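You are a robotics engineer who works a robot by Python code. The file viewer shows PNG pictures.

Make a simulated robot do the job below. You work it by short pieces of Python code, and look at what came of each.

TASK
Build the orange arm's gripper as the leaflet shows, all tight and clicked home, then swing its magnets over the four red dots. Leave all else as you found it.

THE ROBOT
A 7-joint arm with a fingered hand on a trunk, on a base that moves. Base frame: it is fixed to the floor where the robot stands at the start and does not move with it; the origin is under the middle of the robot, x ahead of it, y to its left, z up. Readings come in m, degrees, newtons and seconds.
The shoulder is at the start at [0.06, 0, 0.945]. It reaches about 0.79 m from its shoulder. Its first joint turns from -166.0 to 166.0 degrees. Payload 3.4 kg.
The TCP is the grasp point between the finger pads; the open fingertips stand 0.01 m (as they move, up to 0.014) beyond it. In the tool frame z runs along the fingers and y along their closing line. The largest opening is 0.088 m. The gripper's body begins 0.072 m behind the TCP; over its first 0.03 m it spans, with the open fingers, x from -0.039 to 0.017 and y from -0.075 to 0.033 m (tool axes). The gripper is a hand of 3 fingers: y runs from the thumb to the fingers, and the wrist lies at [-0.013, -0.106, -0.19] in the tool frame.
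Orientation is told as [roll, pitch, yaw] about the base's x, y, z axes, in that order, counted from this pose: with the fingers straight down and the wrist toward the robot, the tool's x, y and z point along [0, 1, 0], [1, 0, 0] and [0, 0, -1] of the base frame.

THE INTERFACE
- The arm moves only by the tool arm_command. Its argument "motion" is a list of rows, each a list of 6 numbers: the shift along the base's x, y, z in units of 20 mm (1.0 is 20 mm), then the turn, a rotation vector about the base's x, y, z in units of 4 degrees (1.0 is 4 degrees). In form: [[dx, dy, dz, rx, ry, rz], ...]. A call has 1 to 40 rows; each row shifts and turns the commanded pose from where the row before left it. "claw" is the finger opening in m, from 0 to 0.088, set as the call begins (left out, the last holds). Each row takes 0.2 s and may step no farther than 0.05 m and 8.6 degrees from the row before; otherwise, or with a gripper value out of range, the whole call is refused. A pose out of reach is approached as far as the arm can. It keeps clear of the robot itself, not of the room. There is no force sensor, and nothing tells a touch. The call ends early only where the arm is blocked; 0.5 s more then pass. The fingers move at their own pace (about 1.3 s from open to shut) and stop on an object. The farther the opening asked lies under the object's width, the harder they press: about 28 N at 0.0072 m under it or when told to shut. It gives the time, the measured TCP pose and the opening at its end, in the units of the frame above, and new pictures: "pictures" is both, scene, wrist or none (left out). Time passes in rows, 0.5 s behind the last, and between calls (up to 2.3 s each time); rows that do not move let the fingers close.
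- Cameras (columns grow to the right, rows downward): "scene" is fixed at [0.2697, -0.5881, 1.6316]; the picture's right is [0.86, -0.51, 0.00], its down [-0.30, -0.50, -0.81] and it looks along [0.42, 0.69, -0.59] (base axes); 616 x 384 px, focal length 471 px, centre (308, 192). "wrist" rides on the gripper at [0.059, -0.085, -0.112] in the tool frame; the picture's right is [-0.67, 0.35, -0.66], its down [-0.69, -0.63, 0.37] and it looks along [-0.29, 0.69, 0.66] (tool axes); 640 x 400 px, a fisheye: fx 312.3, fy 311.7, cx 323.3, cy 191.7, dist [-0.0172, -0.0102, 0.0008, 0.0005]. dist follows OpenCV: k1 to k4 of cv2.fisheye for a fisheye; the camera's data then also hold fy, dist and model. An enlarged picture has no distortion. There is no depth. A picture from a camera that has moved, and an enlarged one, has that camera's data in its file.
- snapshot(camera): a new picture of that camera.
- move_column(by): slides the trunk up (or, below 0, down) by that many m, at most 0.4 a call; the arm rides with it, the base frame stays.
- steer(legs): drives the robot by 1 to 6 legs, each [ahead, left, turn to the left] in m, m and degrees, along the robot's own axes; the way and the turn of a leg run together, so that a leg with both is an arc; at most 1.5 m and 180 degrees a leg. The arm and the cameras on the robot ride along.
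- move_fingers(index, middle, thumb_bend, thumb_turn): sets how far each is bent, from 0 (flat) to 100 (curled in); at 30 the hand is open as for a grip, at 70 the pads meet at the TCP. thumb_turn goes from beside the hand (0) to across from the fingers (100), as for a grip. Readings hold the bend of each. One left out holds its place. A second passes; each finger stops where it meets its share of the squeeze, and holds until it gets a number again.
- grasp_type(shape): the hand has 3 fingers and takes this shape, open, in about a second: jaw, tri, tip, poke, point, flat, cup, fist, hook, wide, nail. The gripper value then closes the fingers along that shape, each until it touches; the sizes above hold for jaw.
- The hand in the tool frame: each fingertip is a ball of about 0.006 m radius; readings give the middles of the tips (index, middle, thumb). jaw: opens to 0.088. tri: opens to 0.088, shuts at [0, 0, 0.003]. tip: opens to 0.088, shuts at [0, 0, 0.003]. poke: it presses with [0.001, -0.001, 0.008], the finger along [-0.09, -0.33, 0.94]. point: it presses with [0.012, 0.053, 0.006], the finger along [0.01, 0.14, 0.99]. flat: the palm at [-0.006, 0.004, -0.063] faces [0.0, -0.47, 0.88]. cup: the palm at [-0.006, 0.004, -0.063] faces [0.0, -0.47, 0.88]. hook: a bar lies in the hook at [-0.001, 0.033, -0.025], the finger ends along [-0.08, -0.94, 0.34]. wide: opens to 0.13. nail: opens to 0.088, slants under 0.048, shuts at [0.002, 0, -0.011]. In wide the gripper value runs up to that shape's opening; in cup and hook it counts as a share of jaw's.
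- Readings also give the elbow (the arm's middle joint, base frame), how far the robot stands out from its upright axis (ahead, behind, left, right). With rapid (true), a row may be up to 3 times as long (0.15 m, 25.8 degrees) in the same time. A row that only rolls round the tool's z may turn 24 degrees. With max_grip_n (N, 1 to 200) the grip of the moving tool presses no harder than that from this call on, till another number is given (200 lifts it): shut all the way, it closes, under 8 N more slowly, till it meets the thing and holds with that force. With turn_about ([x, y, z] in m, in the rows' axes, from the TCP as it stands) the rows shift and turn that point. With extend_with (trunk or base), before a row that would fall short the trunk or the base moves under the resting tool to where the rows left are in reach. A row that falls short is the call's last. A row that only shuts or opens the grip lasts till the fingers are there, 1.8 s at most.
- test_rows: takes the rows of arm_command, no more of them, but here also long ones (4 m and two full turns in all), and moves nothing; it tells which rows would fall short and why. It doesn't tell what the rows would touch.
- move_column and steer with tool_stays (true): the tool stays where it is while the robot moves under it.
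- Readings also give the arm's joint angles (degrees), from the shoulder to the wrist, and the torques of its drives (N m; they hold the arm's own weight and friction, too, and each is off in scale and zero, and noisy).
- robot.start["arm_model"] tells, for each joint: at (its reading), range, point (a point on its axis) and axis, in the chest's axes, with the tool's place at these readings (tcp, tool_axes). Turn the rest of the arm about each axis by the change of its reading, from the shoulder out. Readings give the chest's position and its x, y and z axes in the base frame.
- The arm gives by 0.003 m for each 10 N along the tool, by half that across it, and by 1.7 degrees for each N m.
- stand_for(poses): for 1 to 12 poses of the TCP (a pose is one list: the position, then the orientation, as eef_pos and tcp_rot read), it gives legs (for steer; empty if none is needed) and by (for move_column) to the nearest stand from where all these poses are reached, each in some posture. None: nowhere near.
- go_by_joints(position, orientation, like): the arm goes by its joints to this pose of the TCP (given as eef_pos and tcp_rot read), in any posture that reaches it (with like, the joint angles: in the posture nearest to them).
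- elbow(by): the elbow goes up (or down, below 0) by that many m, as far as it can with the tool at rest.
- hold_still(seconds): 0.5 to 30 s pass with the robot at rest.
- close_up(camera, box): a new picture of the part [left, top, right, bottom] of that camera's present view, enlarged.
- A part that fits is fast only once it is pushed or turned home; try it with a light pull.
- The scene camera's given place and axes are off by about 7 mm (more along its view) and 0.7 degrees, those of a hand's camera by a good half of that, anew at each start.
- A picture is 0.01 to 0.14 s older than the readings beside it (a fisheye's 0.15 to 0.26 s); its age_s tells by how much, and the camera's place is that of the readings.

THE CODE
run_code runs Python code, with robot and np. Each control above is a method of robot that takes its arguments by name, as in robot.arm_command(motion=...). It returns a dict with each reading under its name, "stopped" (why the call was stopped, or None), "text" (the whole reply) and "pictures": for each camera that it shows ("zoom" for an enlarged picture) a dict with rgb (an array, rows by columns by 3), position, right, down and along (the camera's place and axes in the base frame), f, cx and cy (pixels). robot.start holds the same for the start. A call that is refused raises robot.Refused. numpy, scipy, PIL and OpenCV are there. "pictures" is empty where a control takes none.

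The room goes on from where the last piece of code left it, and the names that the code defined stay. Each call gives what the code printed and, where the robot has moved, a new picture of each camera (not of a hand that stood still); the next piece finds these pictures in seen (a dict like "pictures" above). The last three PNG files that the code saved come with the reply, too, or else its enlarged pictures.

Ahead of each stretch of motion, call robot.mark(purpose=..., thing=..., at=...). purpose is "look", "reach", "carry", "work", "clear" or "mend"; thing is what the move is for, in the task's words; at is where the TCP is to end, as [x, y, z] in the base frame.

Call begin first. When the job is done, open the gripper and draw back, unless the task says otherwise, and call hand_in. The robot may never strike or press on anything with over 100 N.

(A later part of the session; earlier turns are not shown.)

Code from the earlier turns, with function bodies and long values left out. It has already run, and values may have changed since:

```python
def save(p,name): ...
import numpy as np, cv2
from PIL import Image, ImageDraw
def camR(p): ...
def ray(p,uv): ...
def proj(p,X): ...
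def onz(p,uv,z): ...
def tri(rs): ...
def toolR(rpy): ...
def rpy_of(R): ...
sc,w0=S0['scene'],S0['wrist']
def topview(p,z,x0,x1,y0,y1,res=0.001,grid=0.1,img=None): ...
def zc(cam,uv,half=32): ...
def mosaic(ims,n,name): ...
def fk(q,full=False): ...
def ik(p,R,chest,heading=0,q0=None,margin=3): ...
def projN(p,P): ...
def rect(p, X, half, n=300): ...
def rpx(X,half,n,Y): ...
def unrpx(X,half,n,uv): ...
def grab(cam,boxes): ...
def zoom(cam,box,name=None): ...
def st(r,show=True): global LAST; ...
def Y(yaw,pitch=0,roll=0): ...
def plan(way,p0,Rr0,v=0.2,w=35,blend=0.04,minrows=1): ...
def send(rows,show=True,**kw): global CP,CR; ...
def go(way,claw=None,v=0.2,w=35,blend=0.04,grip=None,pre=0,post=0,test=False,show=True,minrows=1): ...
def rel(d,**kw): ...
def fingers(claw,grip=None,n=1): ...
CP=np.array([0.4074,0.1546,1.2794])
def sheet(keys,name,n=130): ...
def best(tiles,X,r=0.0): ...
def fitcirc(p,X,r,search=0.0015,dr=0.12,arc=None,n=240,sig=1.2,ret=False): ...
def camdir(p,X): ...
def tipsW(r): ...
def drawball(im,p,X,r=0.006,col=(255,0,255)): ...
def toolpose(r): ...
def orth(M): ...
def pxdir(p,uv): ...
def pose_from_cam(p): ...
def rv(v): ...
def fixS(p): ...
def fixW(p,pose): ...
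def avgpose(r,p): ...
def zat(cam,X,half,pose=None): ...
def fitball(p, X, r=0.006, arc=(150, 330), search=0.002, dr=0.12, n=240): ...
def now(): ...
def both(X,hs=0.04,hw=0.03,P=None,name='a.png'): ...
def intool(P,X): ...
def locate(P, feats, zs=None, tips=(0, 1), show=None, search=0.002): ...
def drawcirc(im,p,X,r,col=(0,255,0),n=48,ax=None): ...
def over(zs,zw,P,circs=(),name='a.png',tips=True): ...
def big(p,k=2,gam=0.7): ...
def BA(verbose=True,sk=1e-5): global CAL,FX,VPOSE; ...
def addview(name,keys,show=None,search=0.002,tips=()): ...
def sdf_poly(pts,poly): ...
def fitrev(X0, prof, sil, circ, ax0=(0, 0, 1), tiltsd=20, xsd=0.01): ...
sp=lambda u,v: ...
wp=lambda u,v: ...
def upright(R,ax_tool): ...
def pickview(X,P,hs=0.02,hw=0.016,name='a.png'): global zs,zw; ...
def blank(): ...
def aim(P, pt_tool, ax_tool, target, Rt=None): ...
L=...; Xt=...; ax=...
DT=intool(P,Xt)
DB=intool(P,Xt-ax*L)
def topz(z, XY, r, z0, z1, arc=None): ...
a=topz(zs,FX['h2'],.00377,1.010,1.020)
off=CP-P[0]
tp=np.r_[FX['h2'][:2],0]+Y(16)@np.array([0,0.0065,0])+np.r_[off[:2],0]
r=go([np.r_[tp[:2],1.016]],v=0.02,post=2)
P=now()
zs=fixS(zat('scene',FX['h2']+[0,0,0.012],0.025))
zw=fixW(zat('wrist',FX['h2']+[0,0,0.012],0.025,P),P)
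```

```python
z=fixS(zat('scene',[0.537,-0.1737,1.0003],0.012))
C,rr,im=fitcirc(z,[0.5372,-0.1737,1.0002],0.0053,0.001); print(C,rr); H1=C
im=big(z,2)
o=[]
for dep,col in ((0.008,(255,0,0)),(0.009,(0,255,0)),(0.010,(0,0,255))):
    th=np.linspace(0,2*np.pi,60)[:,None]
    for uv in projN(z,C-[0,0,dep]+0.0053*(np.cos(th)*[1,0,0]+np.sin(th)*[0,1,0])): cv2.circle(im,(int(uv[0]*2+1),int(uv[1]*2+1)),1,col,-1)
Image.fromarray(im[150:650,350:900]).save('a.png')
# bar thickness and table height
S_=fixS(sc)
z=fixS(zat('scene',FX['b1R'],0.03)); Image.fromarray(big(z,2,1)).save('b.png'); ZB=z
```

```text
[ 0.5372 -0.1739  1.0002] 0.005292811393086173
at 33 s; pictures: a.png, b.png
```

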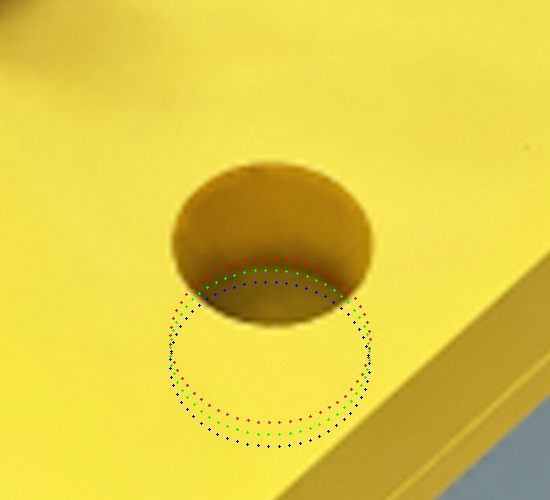

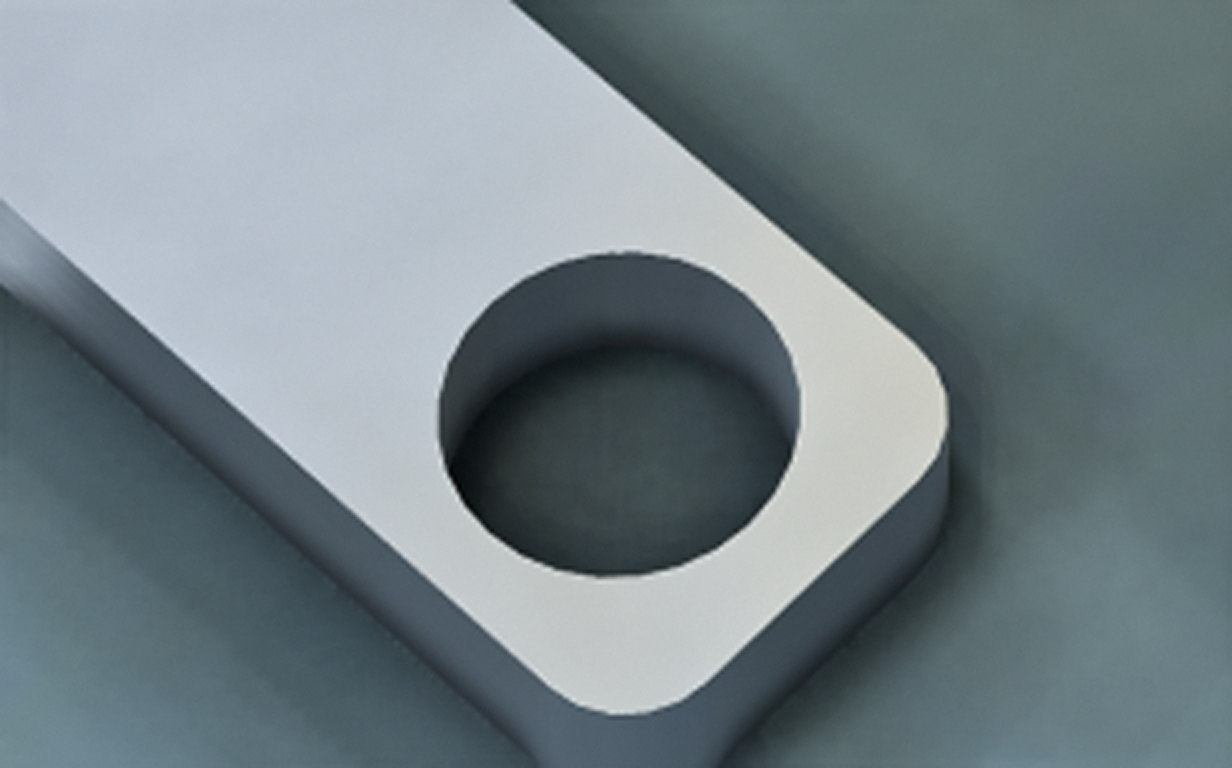

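```python
gp=np.r_[FX['h2'][:2],0]-Y(16)@np.array([-0.0018,0.0005,0])+np.r_[off[:2],0]
r=go([CP+[0,0,0.010]],v=0.04)
r=go([np.r_[gp[:2],1.024],np.r_[gp[:2],1.0122]],claw=0.016,pre=1,v=0.03,blend=0.002)
r=fingers(0.005,grip=6,n=2)
r=rel([0,0,0.004],v=0.015,post=2)
P=locate(now(),[(FX['ph'],.00937),(FX['s2'],.00294)])
zs=fixS(zat('scene',FX['h2']+[0,0,0.012],0.025)); zw=fixW(zat('wrist',FX['h2']+[0,0,0.012],0.025,P),P)
over(zs,zw,P,[(FX['h2'],.0053),(np.r_[FX['h2'][:2],1.0121],.0038,(255,0,0))],tips=False)
```

```text
t=33.8 pos [0.6391, -0.1461, 1.0252] rot [0.1, -0.2, 15.8] gap 0.0 stop None 
  q [13.3, 17.6, -16.6, 97.5, 44.0, 45.5, -69.8] tips [[0.0048, 0.0025, 0.0027], [-0.0081, 0.0015, 0.0028], [-0.0006, -0.0044, 0.0023]] base [0.1177, 0.0028, -0.1] chest [0.1211, 0.0009, 1.0744]
  cmd [ 0.6376 -0.1432  1.026 ] [ 0. -0. 16.] meas-cmd mm [ 1.5 -2.9 -0.8]
t=36.1 pos [0.6312, -0.1442, 1.0132] rot [0.1, -0.3, 15.8] gap 0.016 stop None 
  q [14.0, 17.0, -16.0, 100.8, 45.6, 43.6, -72.6] tips [[0.0046, 0.0134, 0.0037], [-0.009, 0.014, 0.0043], [-0.0001, -0.015, 0.0014]] base [0.1177, 0.0028, -0.1] chest [0.1211, 0.001, 1.0745]
  cmd [ 0.6304 -0.1434  1.0122] [ 0. -0. 16.] meas-cmd mm [ 0.8 -0.8  1. ]
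t=37.3 pos [0.6312, -0.1439, 1.013] rot [0.1, -0.2, 15.8] gap 0.005 stop None 
  q [13.9, 17.0, -16.0, 100.8, 45.6, 43.5, -72.6] tips [[0.0048, 0.0092, 0.0029], [-0.0091, 0.0079, 0.0024], [0.0, -0.0099, 0.0033]] base [0.1177, 0.0028, -0.1] chest [0.1211, 0.001, 1.0744]
  cmd [ 0.6304 -0.1434  1.0122] [ 0. -0. 16.] meas-cmd mm [ 0.8 -0.5  0.8]
t=38.6 pos [0.6309, -0.1443, 1.0158] rot [0.1, -0.2, 15.8] gap 0.0059 stop None 
  q [13.9, 16.7, -16.2, 100.7, 45.2, 43.9, -72.3] tips [[0.0048, 0.0092, 0.0029], [-0.0089, 0.0088, 0.0034], [-0.0008, -0.0094, 0.0023]] base [0.1177, 0.0028, -0.1] chest [0.1211, 0.001, 1.0745]
  cmd [ 0.6304 -0.1434  1.0162] [ 0. -0. 16.] meas-cmd mm [ 0.5 -0.9 -0.4]
 locate dx mm [ 0.01  0.11 -0.36]
at 39 s; pictures: scene, wrist, a.png
```

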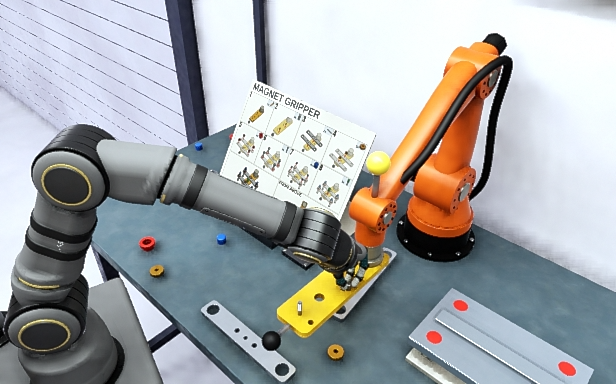

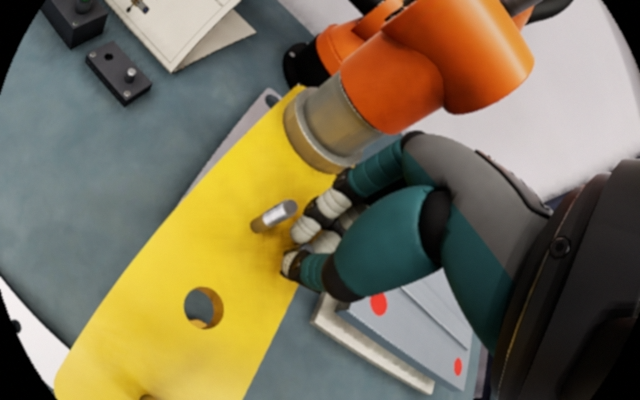

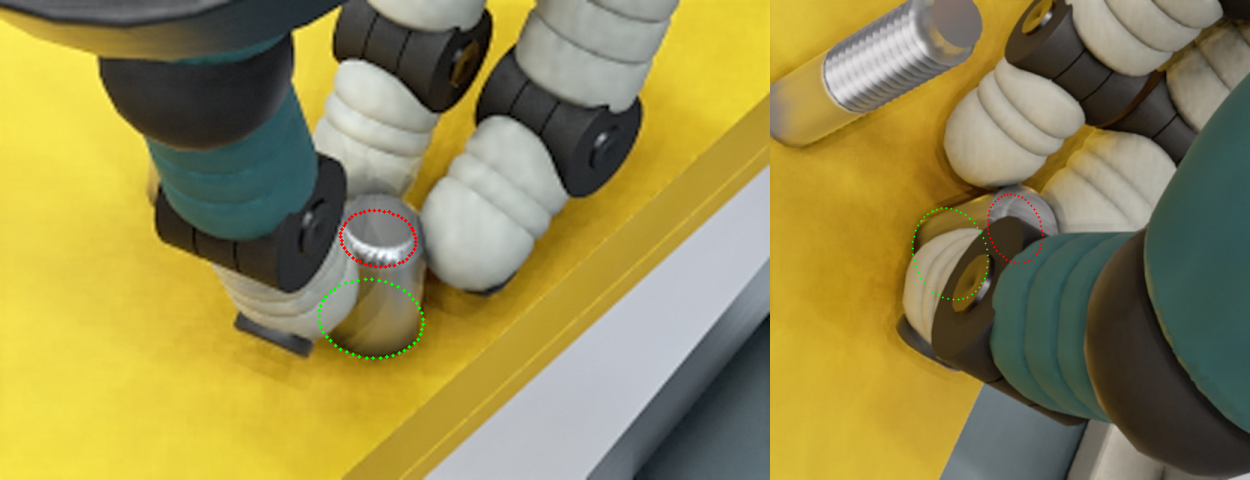

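```python
r=rel([0,0,-0.004],v=0.02,show=False)
r=go([np.r_[gp[:2],1.027]],claw=0.016,pre=2,v=0.05,show=False)
tp=np.r_[FX['h2'][:2],0]-Y(16)@np.array([-0.0012,-0.002,0])+np.r_[off[:2],0]
r=go([np.r_[tp[:2],1.024]],claw=0.0,grip=28,post=2,show=False); print(r['joint torques'],r['fingertips'])
r=go([np.r_[tp[:2],1.0105]],v=0.02,post=2)
print(r['joint torques'])
P=now()
zs=fixS(zat('scene',FX['h2']+[0,0,0.012],0.025)); zw=fixW(zat('wrist',FX['h2']+[0,0,0.012],0.025,P),P)
over(zs,zw,P,[(FX['h2'],.0053),(np.r_[FX['h2'][:2],1.0121],.0038,(255,0,0))],tips=False)
z=fixS(zat('scene',FX['ph'],0.02)); print(fitcirc(z,FX['ph'],.00937,.002)[0]-FX['ph'])
```

```text
[-0.08, -8.26, -0.39, -4.96, 0.29, -0.15, 0.01] [[0.0046, 0.0027, 0.0031], [-0.009, 0.0013, 0.0024], [-0.0005, -0.0017, 0.0008]]
t=44.4 pos [0.6344, -0.1447, 1.0192] rot [0.0, -0.7, 15.6] gap 0.0 stop None 
  q [14.1, 17.1, -15.9, 99.7, 45.4, 44.0, -72.0] tips [[0.0056, -0.0022, 0.0001], [-0.0098, 0.0013, 0.0016], [-0.0022, 0.0038, 0.0]] base [0.1177, 0.0028, -0.1] chest [0.1199, 0.0016, 1.0743]
  cmd [ 0.6329 -0.1433  1.0105] [ 0. -0. 16.] meas-cmd mm [ 1.5 -1.4  8.7]
[1.29, 0.11, -1.45, 2.49, -1.68, 0.46, -0.23]
[ 0.     -0.0002  0.    ]
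at 44 s; pictures: scene, wrist, a.png
```

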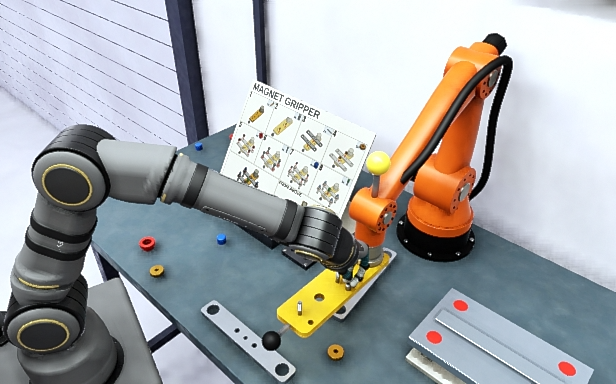

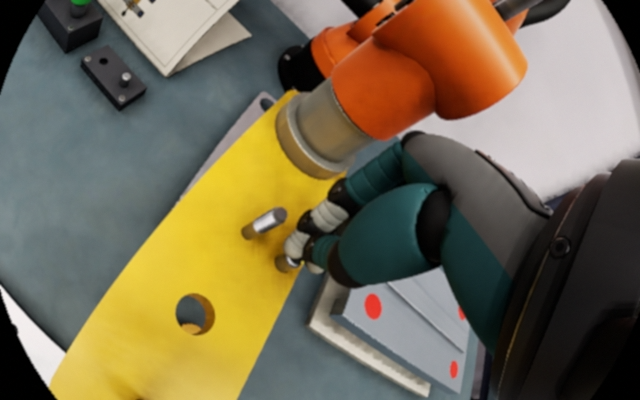

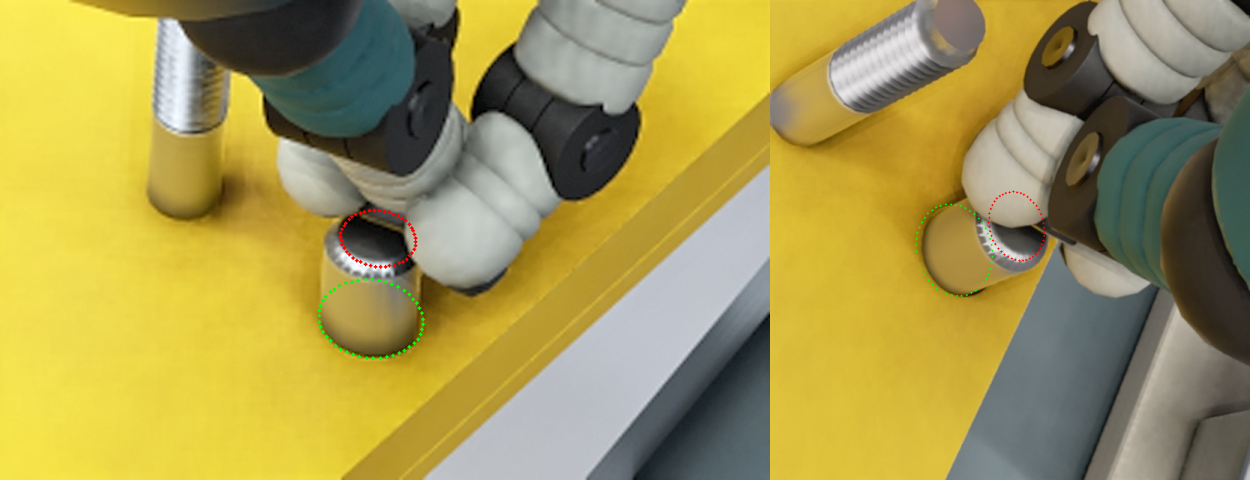

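```python
DW2=np.array([0.6746,0.0694,0.8857])
Rg=Y(16)
g=np.r_[DW2[:2],0.8848]-Rg@np.array([-0.0024,0.0006,0])
robot.mark(purpose='reach',thing='second dowel',at=g.tolist())
r=go([CP+[0,0,0.02]],v=0.08,show=False)
r=go([np.array([0.615,-0.135,1.075]),np.array([0.615,0.03,1.06]),(g+[-0.012,0,0.07],Rg),(g+[0,0,0.025],Rg),(g+[0,0,0.012],Rg)],claw=0.02,post=2)
HF=[(FX['hsL'],.00345),(FX['hsR'],.00345),(FX['rsR'],.00345)]
P=locate(now(),HF[::2])
zs=fixS(zat('scene',DW2,0.025)); zw=fixW(zat('wrist',DW2,0.02,P),P)
Cw,r1,i1=fitcirc(zw,DW2,0.00377,0.002,dr=.03); Cs,r2,i2=fitcirc(zs,DW2,0.00377,0.002,dr=.03)
print(Cw,Cs,intool(P,Cs)*1000)
over(zs,zw,P,[(DW2,.0038)])
```

```text
t=48.5 pos [0.6759, 0.0712, 0.8962] rot [0.0, -0.1, 15.8] gap 0.0195 stop None 
  q [1.2, 29.2, 6.2, 106.9, 30.8, 9.0, -41.5] tips [[0.0055, 0.016, 0.0036], [-0.0093, 0.0158, 0.0021], [-0.0003, -0.0167, 0.0032]] base [0.1177, 0.0028, -0.1] chest [0.1206, -0.0003, 1.074]
  cmd [0.6734 0.0715 0.8968] [ 0. -0. 16.] meas-cmd mm [ 2.5 -0.3 -0.6]
 locate dx mm [-0.29  0.88  0.74]
[0.6745 0.0707 0.8857] [0.6747 0.0696 0.8857] [-1.4432 -1.3269 12.0189]
at 49 s; pictures: scene, wrist, a.png
```

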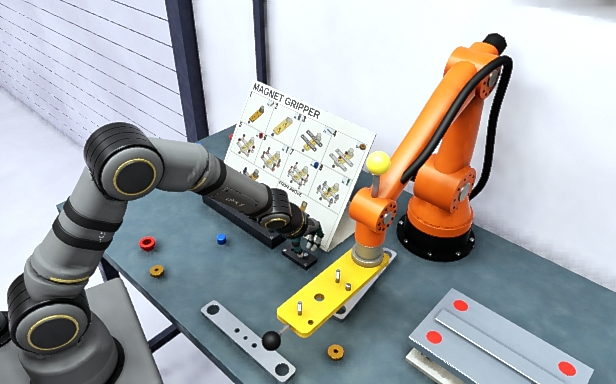

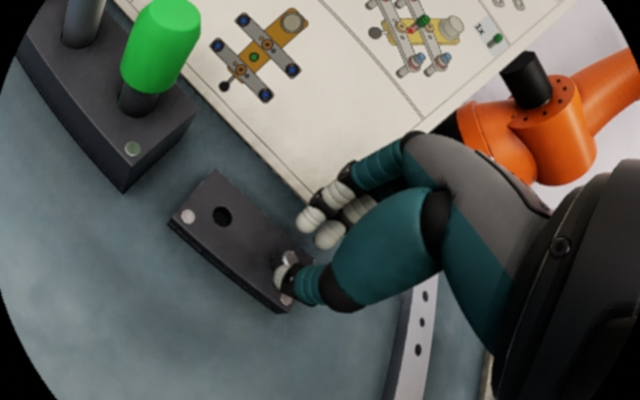

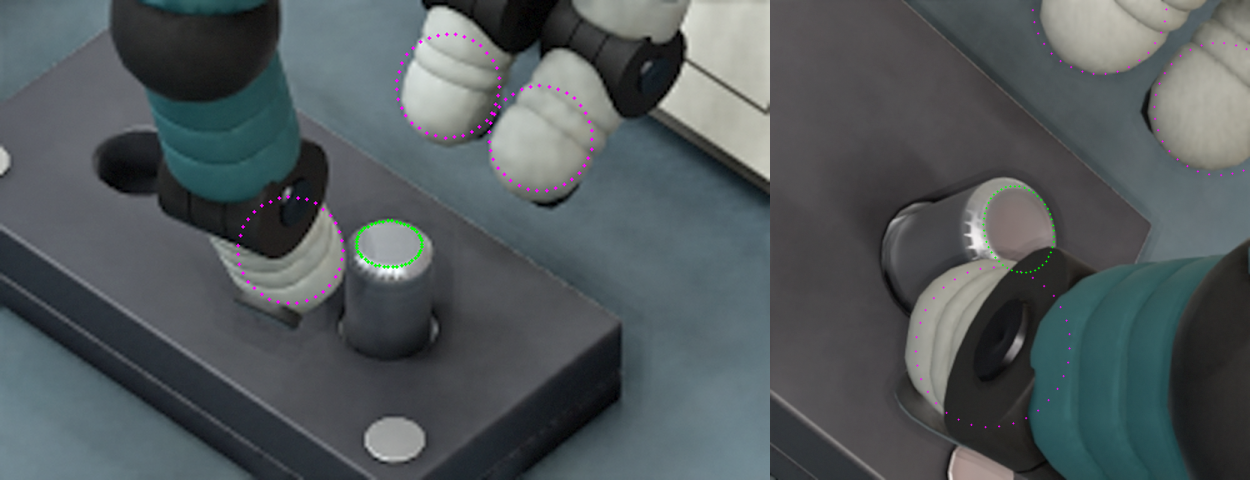

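```python
P=locate(now(),HF[::2],zs=fixS(zat('scene',P[0],0.03)))
print(P[0],intool(P,DW2)*1000)
tgt=np.r_[DW2[:2],0.8845]-P[1]@np.array([-0.0022,0.0008,0])
d=tgt-P[0]
r=go([CP+[d[0],d[1],-0.004],CP+d],v=0.03,post=2,blend=0.002)
P=locate(now(),HF[::2]+[(DW2,.00377)],zs=fixS(zat('scene',tgt,0.03)))
print(P[0],intool(P,DW2)*1000)
zs=fixS(zat('scene',DW2,0.025)); zw=fixW(zat('wrist',DW2,0.02,P),P)
over(zs,zw,P,[(DW2,.0038)])
```

```text
tip 0 [0. 0. 0.]
 tip 1 [-1.   0.  -0.5]
 locate dx mm [ 0.02  1.01 -0.06]
[0.6759 0.0715 0.8969] [-1.6789 -1.8679 11.2236]
t=50.0 pos [0.6702, 0.0691, 0.8839] rot [0.0, -0.1, 15.8] gap 0.0195 stop None 
  q [4.2, 30.5, 9.5, 108.2, 31.4, 6.3, -43.4] tips [[0.0055, 0.016, 0.0036], [-0.0093, 0.0158, 0.0021], [-0.0003, -0.0167, 0.0032]] base [0.1177, 0.0028, -0.1] chest [0.1205, -0.0003, 1.074]
  cmd [0.6707 0.0713 0.8844] [ 0. -0. 16.] meas-cmd mm [-0.5 -2.2 -0.5]
 tip 0 [0.1 0.2 0.3]
 tip 1 [-0.6  0.3 -0. ]
 locate dx mm [ 0.67  0.84 -1.11]
[0.6713 0.07   0.8826] [-1.4288  3.0301 -3.14  ]
at 50 s; pictures: scene, wrist, a.png
```

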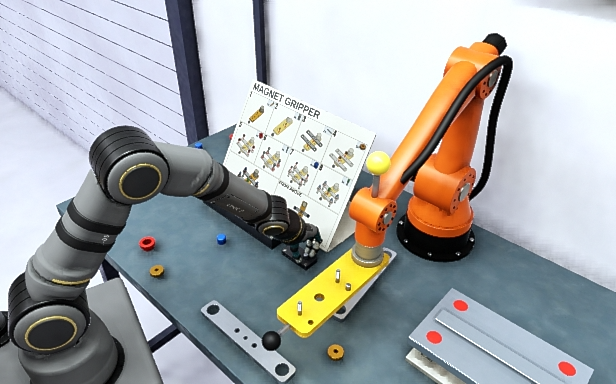

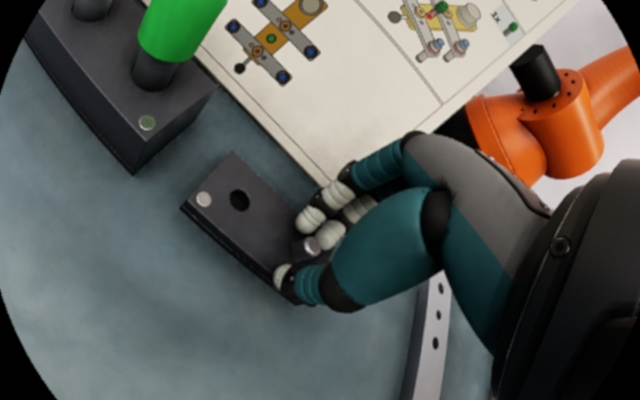

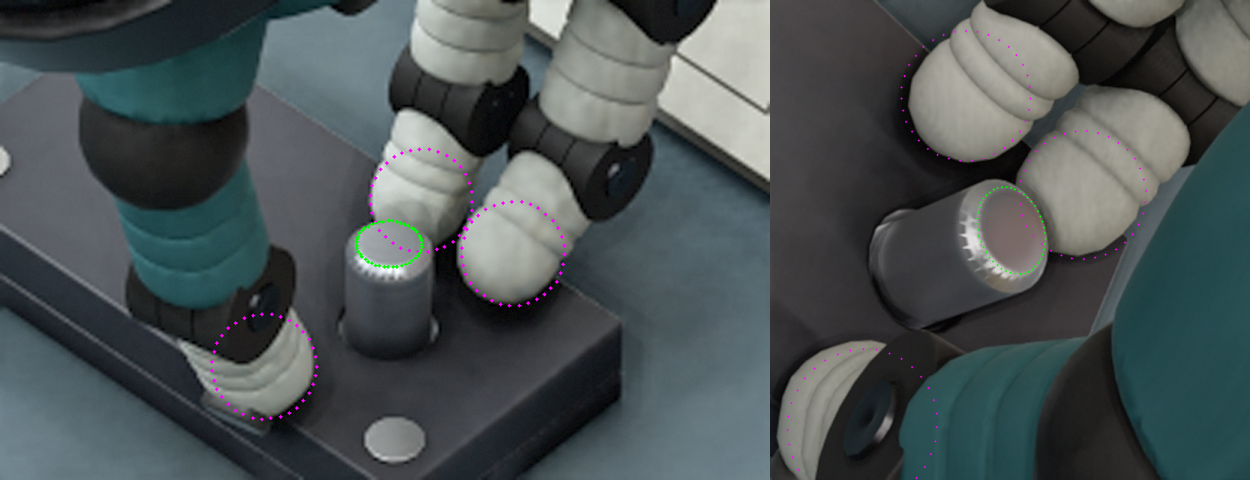

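```python
d=P[1]@np.array([0.0007,0.0016,-0.001])
r=go([CP+d],v=0.03,post=2)
P=locate(now(),HF[::2]+[(DW2,.00377)],zs=fixS(zat('scene',tgt,0.03)))
print(P[0],intool(P,DW2)*1000)
e=intool(P,DW2)
if abs(e[0]+0.002)<0.0009 and abs(e[1]-0.001)<0.0013:
    r=fingers(0.004,grip=6,n=3)
zs=fixS(zat('scene',DW2,0.025)); zw=fixW(zat('wrist',DW2,0.02,P),P)
over(zs,zw,P,[(DW2,.0038)],tips=False)
```

```text
t=50.8 pos [0.6727, 0.0706, 0.8849] rot [0.0, -0.1, 15.8] gap 0.0195 stop None 
  q [3.4, 30.6, 8.8, 107.6, 31.2, 6.7, -42.9] tips [[0.0055, 0.016, 0.0036], [-0.0093, 0.0158, 0.0021], [-0.0003, -0.0167, 0.0032]] base [0.1177, 0.0028, -0.1] chest [0.1205, -0.0003, 1.074]
  cmd [0.672  0.0724 0.8854] [ 0. -0. 16.] meas-cmd mm [ 0.7 -1.8 -0.5]
 tip 0 [-0.6  0.2 -0.2]
 tip 1 [-1.1  0.2 -0.4]
 locate dx mm [-0.46  0.63 -1.71]
[0.6725 0.0713 0.883 ] [-2.4113  1.4584 -2.7233]
t=52.4 pos [0.6727, 0.0704, 0.8849] rot [0.0, -0.1, 15.8] gap 0.0067 stop None 
  q [3.4, 30.6, 8.8, 107.6, 31.3, 6.7, -42.9] tips [[0.0054, 0.0068, 0.0033], [-0.0103, 0.0098, 0.0031], [0.0, -0.0061, 0.0021]] base [0.1177, 0.0028, -0.1] chest [0.1205, -0.0003, 1.0739]
  cmd [0.672  0.0724 0.8854] [ 0. -0. 16.] meas-cmd mm [ 0.7 -2.  -0.5]
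at 52 s; pictures: scene, wrist, a.png
```

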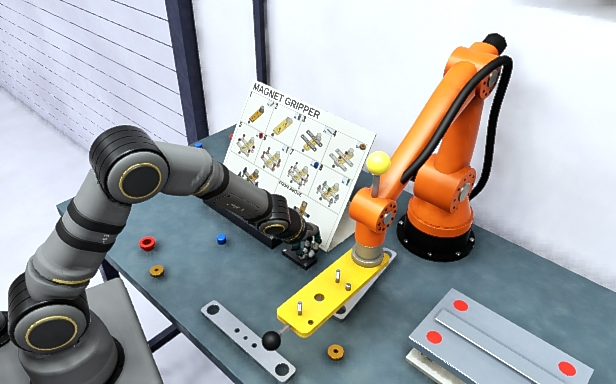

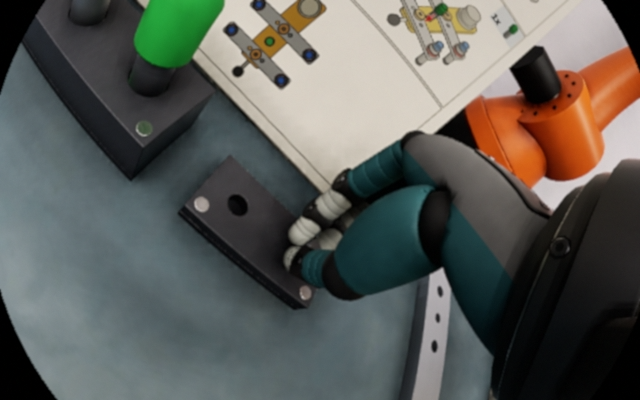

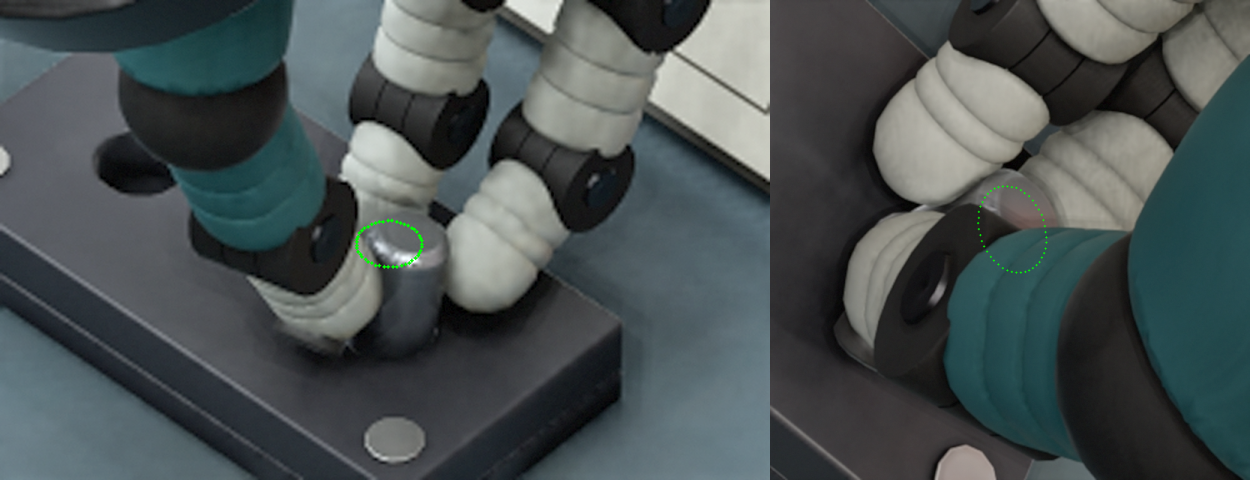

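```python
robot.mark(purpose='carry',thing='second dowel',at=(H1+[0,0,0.012]).tolist())
r=go([CP+[0.0005,0,0.018]],v=0.04,show=False)
Rd=Y(16,-5,-1.5)
tg=H1+[0,0,0.016]-Rd@np.array([-0.0015,0.0,0.019])
way=[CP+[-0.01,0,0.04],(np.array([0.60,0.03,1.06]),Rd),(np.array([0.54,-0.165,1.08]),Rd),(tg+[0,0,0.015],Rd),(tg,Rd)]
r=go(way,post=2)
FX['s1']=np.array([0.5303,-0.1496,1.0312]); FX['h1']=H1
P=locate(now(),[(H1,.0053),(FX['ph'],.00937),(FX['s1'],.00294)],show='b.png')
pickview(P[0]+P[1]@np.array([-0.002,0,0.010]),P)
```

```text
t=57.7 pos [0.5319, -0.1757, 1.0354] rot [-1.6, -5.1, 15.8] gap 0.0051 stop None 
  q [7.6, -0.4, -34.6, 119.1, 49.4, 46.8, -89.0] tips [[0.0031, 0.0068, 0.0027], [-0.0097, 0.0103, 0.0031], [0.0, -0.0061, 0.0021]] base [0.1177, 0.0028, -0.1] chest [0.1201, -0.0007, 1.0742]
  cmd [ 0.5351 -0.1724  1.0351] [-1.5 -5.  16. ] meas-cmd mm [-3.2 -3.3  0.3]
 locate dx mm [ 0.2   1.03 -0.16]
at 58 s; pictures: scene, wrist, b.png, a.png
```

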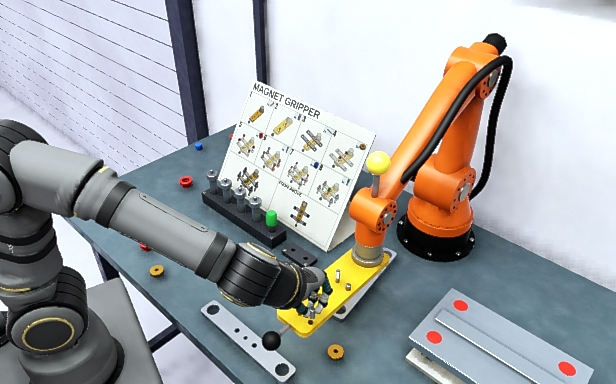

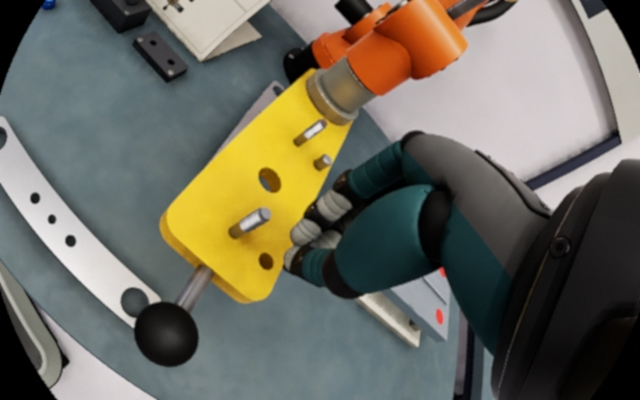

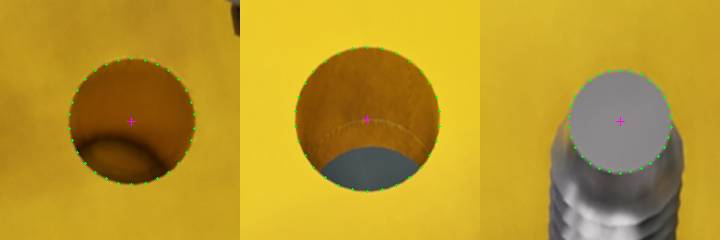

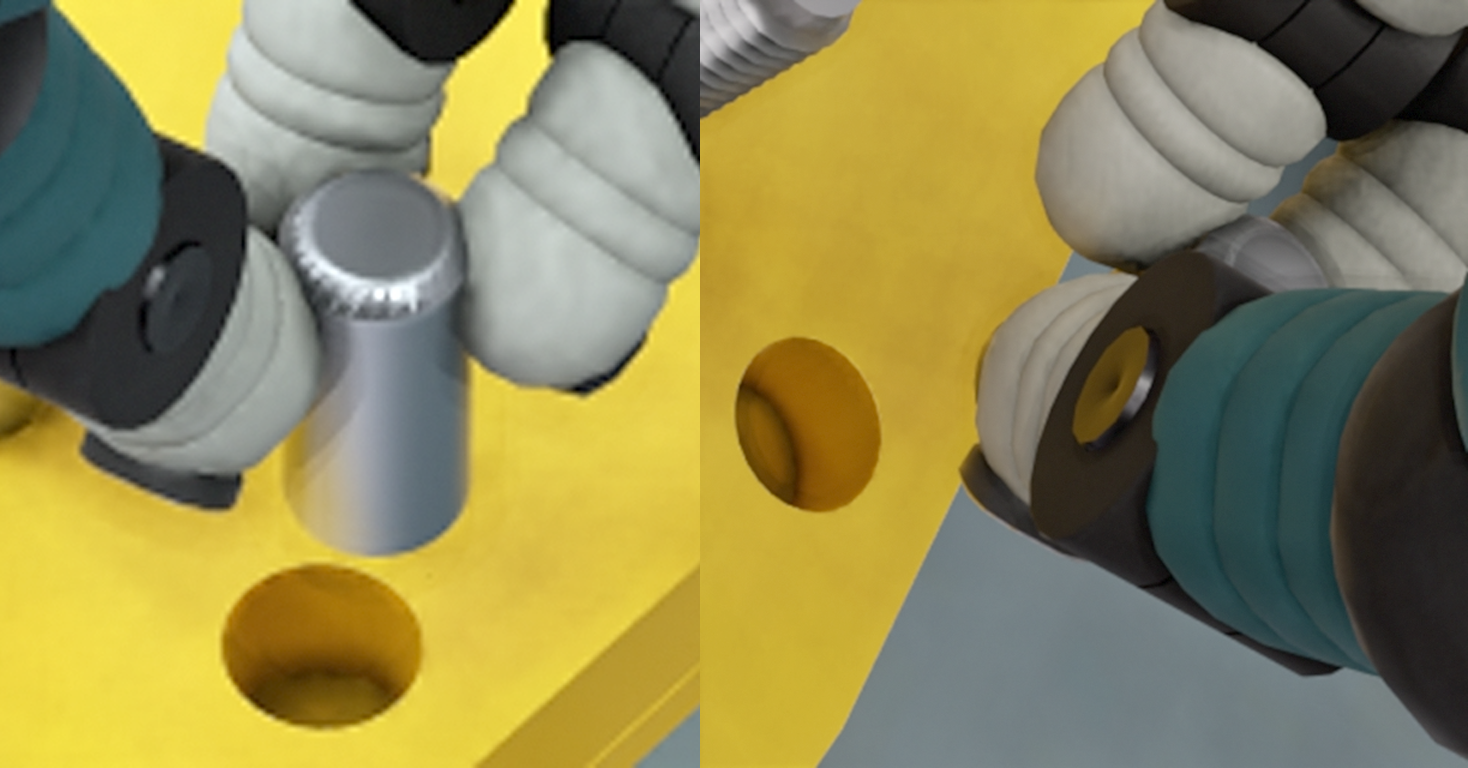

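```python
sil=[sp(467,250),sp(468,400),sp(468,470),sp(455,513),sp(420,545),sp(378,556),sp(335,548),sp(298,518),sp(284,470),sp(279,240),sp(310,190),sp(375,168),sp(430,183),
     wp(1246,214),wp(1200,238),wp(1290,236),wp(1328,283),wp(967,375),wp(975,338)]
circ=[sp(376,283)+(0.00377,0),sp(446,226)+(0.00377,0),sp(304,226)+(0.00377,0),wp(1228,262)+(0.00377,0),wp(1265,236)+(0.00377,0)]
L=0.021; prof=[(0.0038,-L),(0.005,-L+0.0012),(0.005,-0.0012),(0.0038,0)]
Xt,ax=fitrev(P[0]+P[1]@np.array([-0.003,0,-0.002]),prof,sil,circ)
print(L,Xt,ax,'tool top',intool(P,Xt)*1000,'bottom',intool(P,Xt-ax*L)*1000,'rel hole',(Xt-ax*L-H1)*1000)
DT=intool(P,Xt); DB=intool(P,Xt-ax*L)
p,Rn=aim(P,DB,DT-DB,H1+[0,0,0.003]); print(rpy_of(Rn),p-CP)
```

```text
res mm [-0.27 -0.1  -0.04 -0.06  0.06  0.11  0.03 -0.21 -0.42 -0.09 -0.06  0.05  0.02  0.05 -0.4  -0.05  0.23  0.17  0.16 -0.56 -0.07 -0.11  0.05 -0.2 ]
0.021 [ 0.5371 -0.1781  1.038 ] [-0.0261 -0.0206  0.9994] tool top [-3.9773  2.9579 -2.0003] bottom [-3.1133  1.7581 18.9476] rel hole [ 0.4187 -3.8082 16.85  ]
[-2.2223 -3.2365 16.0518] [ 0.0001  0.0042 -0.0138]
at 58 s; pictures: none, as the robot has not moved
```

```python
r=go([(p+[0,0,0.005],Rn),(p,Rn)],v=0.03,post=2,blend=0.003)
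P=locate(now(),[(FX['ph'],.00937),(FX['s1'],.00294),(FX['s2'],.00294)])
print(P[0],(P[0]+P[1]@DB-H1)*1000)
pickview(H1+[0,0,0.011],P,0.019,0.017)
im=np.array(Image.open('a.png'))
def drawon(im,X,r,col):
    th=np.linspace(0,2*np.pi,48)[:,None]; C=np.array(X)+r*(np.cos(th)*[1,0,0]+np.sin(th)*[0,1,0])
    for uv in projN(zs,C): cv2.circle(im,(int(uv[0]*2+1-300),int(uv[1]*2+1)),1,col,-1)
    for uv in projN(zw,C): cv2.circle(im,(int(uv[0]*1.2+700.6),int(uv[1]*1.2+.6)),1,col,-1)
drawon(im,P[0]+P[1]@DT,.00377,(255,0,0)); drawon(im,P[0]+P[1]@DB+[0,0,.0012],.005,(255,0,0)); drawon(im,H1,.0053,(0,255,0))
Image.fromarray(im).save('a.png')
```

```text
t=59.3 pos [0.5355, -0.1691, 1.0201] rot [-2.2, -3.4, 15.9] gap 0.0051 stop None 
  q [6.7, 0.4, -33.6, 120.7, 49.3, 43.7, -89.0] tips [[0.005, 0.0066, 0.0029], [-0.009, 0.0093, 0.0035], [0.0, -0.0061, 0.0021]] base [0.1177, 0.0028, -0.1] chest [0.1201, -0.0006, 1.0742]
  cmd [ 0.5352 -0.1682  1.0213] [-2.22 -3.24 16.05] meas-cmd mm [ 0.3 -0.9 -1.2]
 locate dx mm [0.34 0.42 0.03]
[ 0.5363 -0.1685  1.0209] [2.8314 2.4242 1.9826]
at 59 s; pictures: scene, wrist, a.png
```

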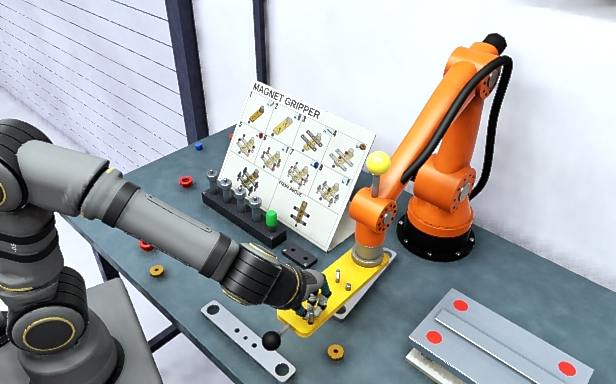

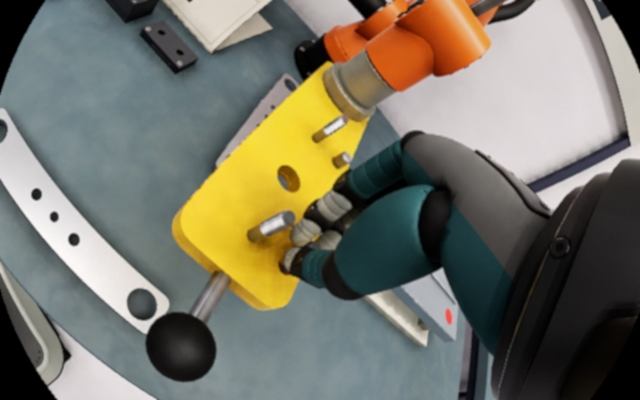

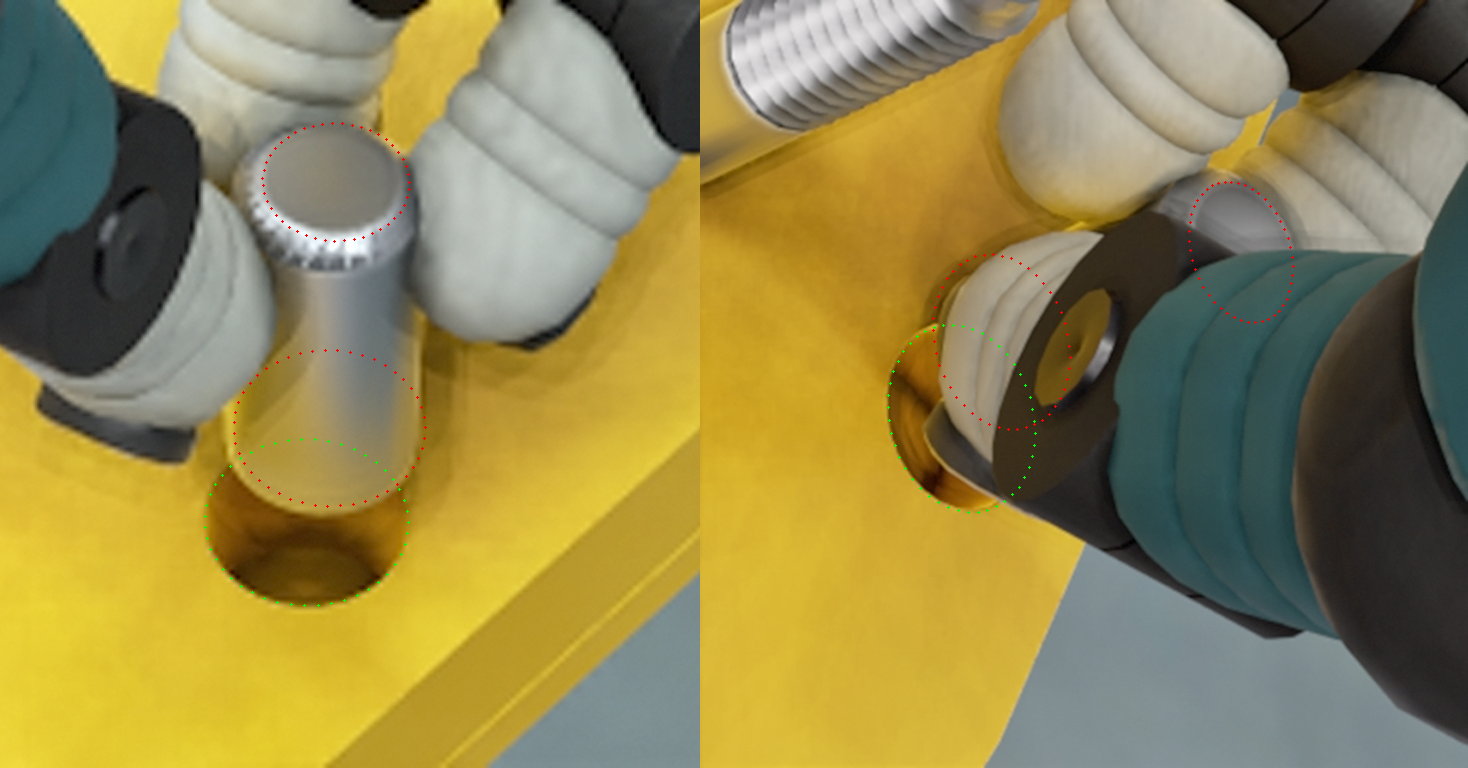

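```python
DB=DB+P[1].T@np.array([-0.0003,-0.0002,-0.0001]); DT=DT+P[1].T@np.array([-0.0003,-0.0001,0])
e=P[0]+P[1]@DB-H1
r=go([CP+[-e[0],-e[1],0.0002]],v=0.015,post=2)
PF=[(FX['ph'],.00937),(FX['s1'],.00294),(FX['s2'],.00294)]
P=locate(now(),PF)
print(P[0],(P[0]+P[1]@DB-H1)*1000)
def check(circs,X,P,hs=0.019,hw=0.017,name='a.png',k=0.75):
    pickview(X,P,hs,hw,name); im=np.array(Image.open(name))
    for c in circs: drawon(im,*c)
    Image.fromarray(cv2.resize(im,None,fx=k,fy=k,interpolation=cv2.INTER_AREA)).save(name)
check([(P[0]+P[1]@DT,.00377,(255,0,0)),(P[0]+P[1]@DB+[0,0,.0012],.005,(255,0,0)),(H1,.0053,(0,255,0))],H1+[0,0,0.011],P)
```

```text
t=60.7 pos [0.5325, -0.1699, 1.0219] rot [-2.2, -3.4, 15.9] gap 0.0056 stop None 
  q [6.9, 0.2, -33.7, 120.7, 49.1, 44.0, -89.1] tips [[0.005, 0.0066, 0.0029], [-0.0094, 0.0099, 0.0036], [-0.0003, -0.0063, 0.002]] base [0.1177, 0.0028, -0.1] chest [0.1201, -0.0006, 1.0742]
  cmd [ 0.5326 -0.1704  1.0215] [-2.22 -3.24 16.05] meas-cmd mm [-0.1  0.5  0.4]
 locate dx mm [ 1.16  0.5  -0.47]
[ 0.5343 -0.1699  1.0214] [0.5432 0.8562 2.4486]
at 61 s; pictures: scene, wrist, a.png
```

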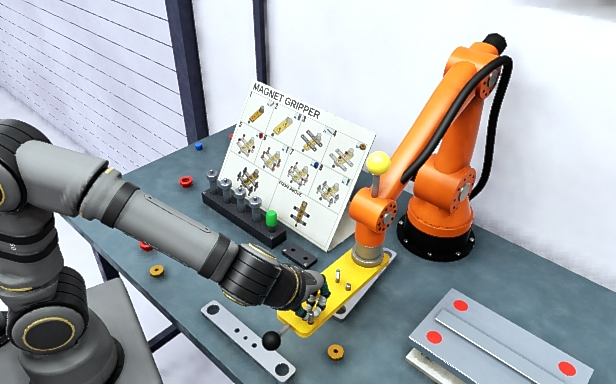

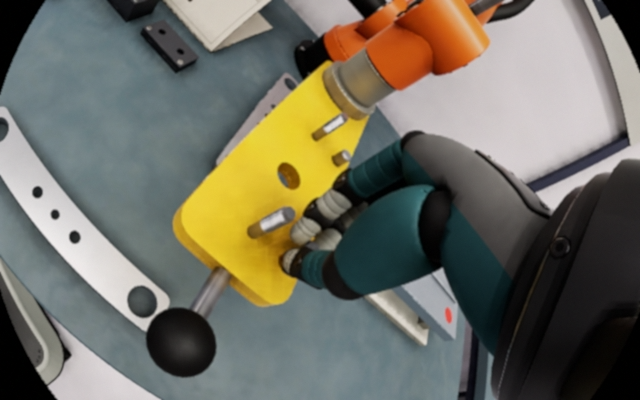

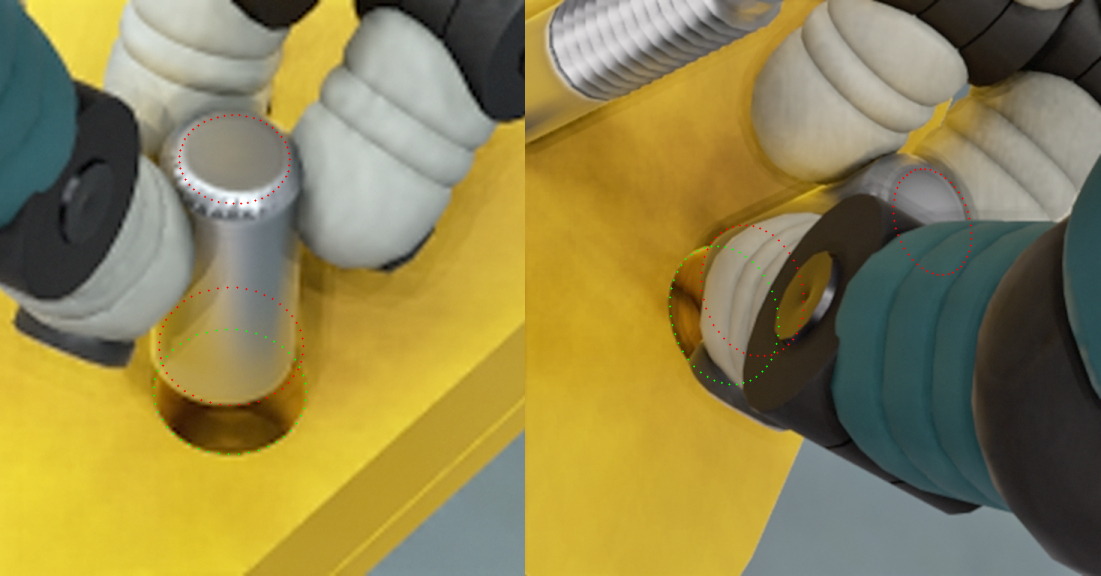

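```python
DB=DB+P[1].T@np.array([-0.0003,0.0002,0])
r=go([CP+[-0.0003,-0.0011,-0.0005],CP+[-0.0003,-0.0011,-0.0055]],v=0.008,post=2,blend=0.0003)
P=locate(now(),PF)
print(P[0],(P[0]+P[1]@DB-H1)*1000)
check([(P[0]+P[1]@DT,.00377,(255,0,0)),(H1,.0053,(0,255,0))],H1+[0,0,0.011],P,k=0.6)
```

```text
t=62.6 pos [0.5346, -0.1722, 1.0162] rot [-2.2, -3.4, 15.9] gap 0.0046 stop None 
  q [7.2, 1.2, -33.9, 120.8, 50.5, 44.0, -90.8] tips [[0.0047, 0.0076, 0.0032], [-0.0088, 0.0106, 0.0028], [-0.0003, -0.0063, 0.002]] base [0.1177, 0.0028, -0.1] chest [0.1201, -0.0006, 1.0742]
  cmd [ 0.5323 -0.1715  1.016 ] [-2.22 -3.24 16.05] meas-cmd mm [ 2.3 -0.7  0.2]
 locate dx mm [-0.23  0.34 -0.33]
[ 0.5345 -0.1722  1.0163] [ 0.4744 -1.2216 -2.6776]
at 63 s; pictures: scene, wrist, a.png
```

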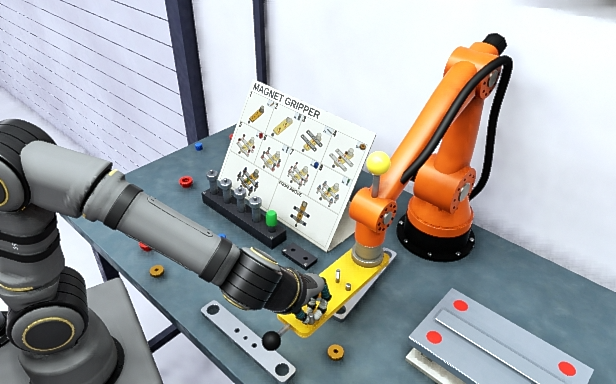

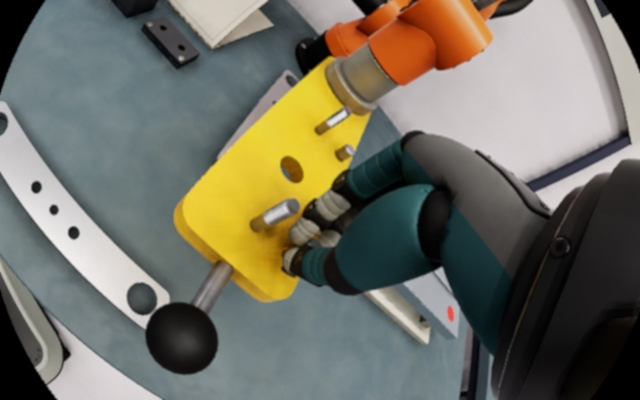

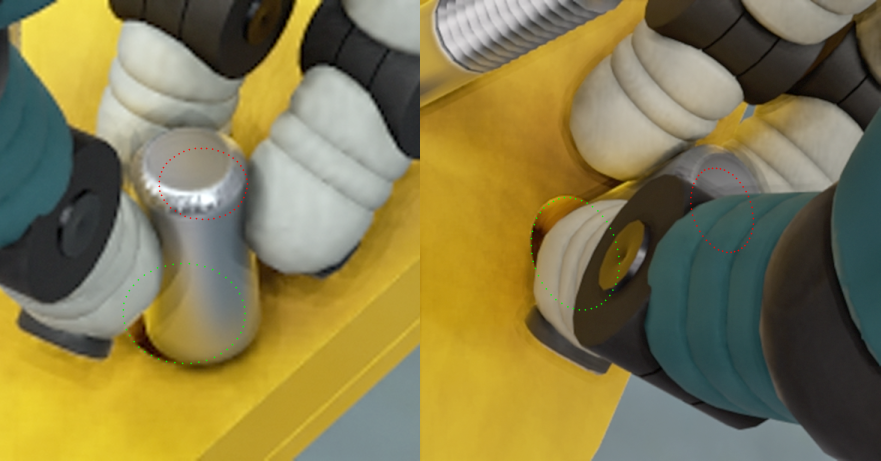

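```python
robot.mark(purpose='mend',thing='second dowel',at=(P[0]+[-0.001,0.0013,0.0015]).tolist())
r=go([CP+[0,0,0.001],CP+[-0.0008,0.0013,0.0015]],v=0.008,post=2,blend=0.0003)
P=locate(now(),PF); print(P[0],(P[0]-CP)*1000)
pickview(H1+[0,0,0.011],P,0.019,0.017)
```

```text
t=64.1 pos [0.5327, -0.1721, 1.0184] rot [-2.2, -3.4, 15.9] gap 0.0035 stop None 
  q [7.1, 0.5, -33.9, 121.2, 49.9, 43.8, -90.3] tips [[0.0047, 0.0073, 0.0025], [-0.0088, 0.0078, 0.0033], [-0.0003, -0.0063, 0.002]] base [0.1177, 0.0028, -0.1] chest [0.1201, -0.0006, 1.0742]
  cmd [ 0.5315 -0.1702  1.0175] [-2.22 -3.24 16.05] meas-cmd mm [ 1.2 -1.9  0.9]
 locate dx mm [ 0.07  1.08 -0.66]
[ 0.533  -0.1706  1.0172] [ 1.494  -0.4106 -0.3065]
at 64 s; pictures: scene, wrist, a.png
```

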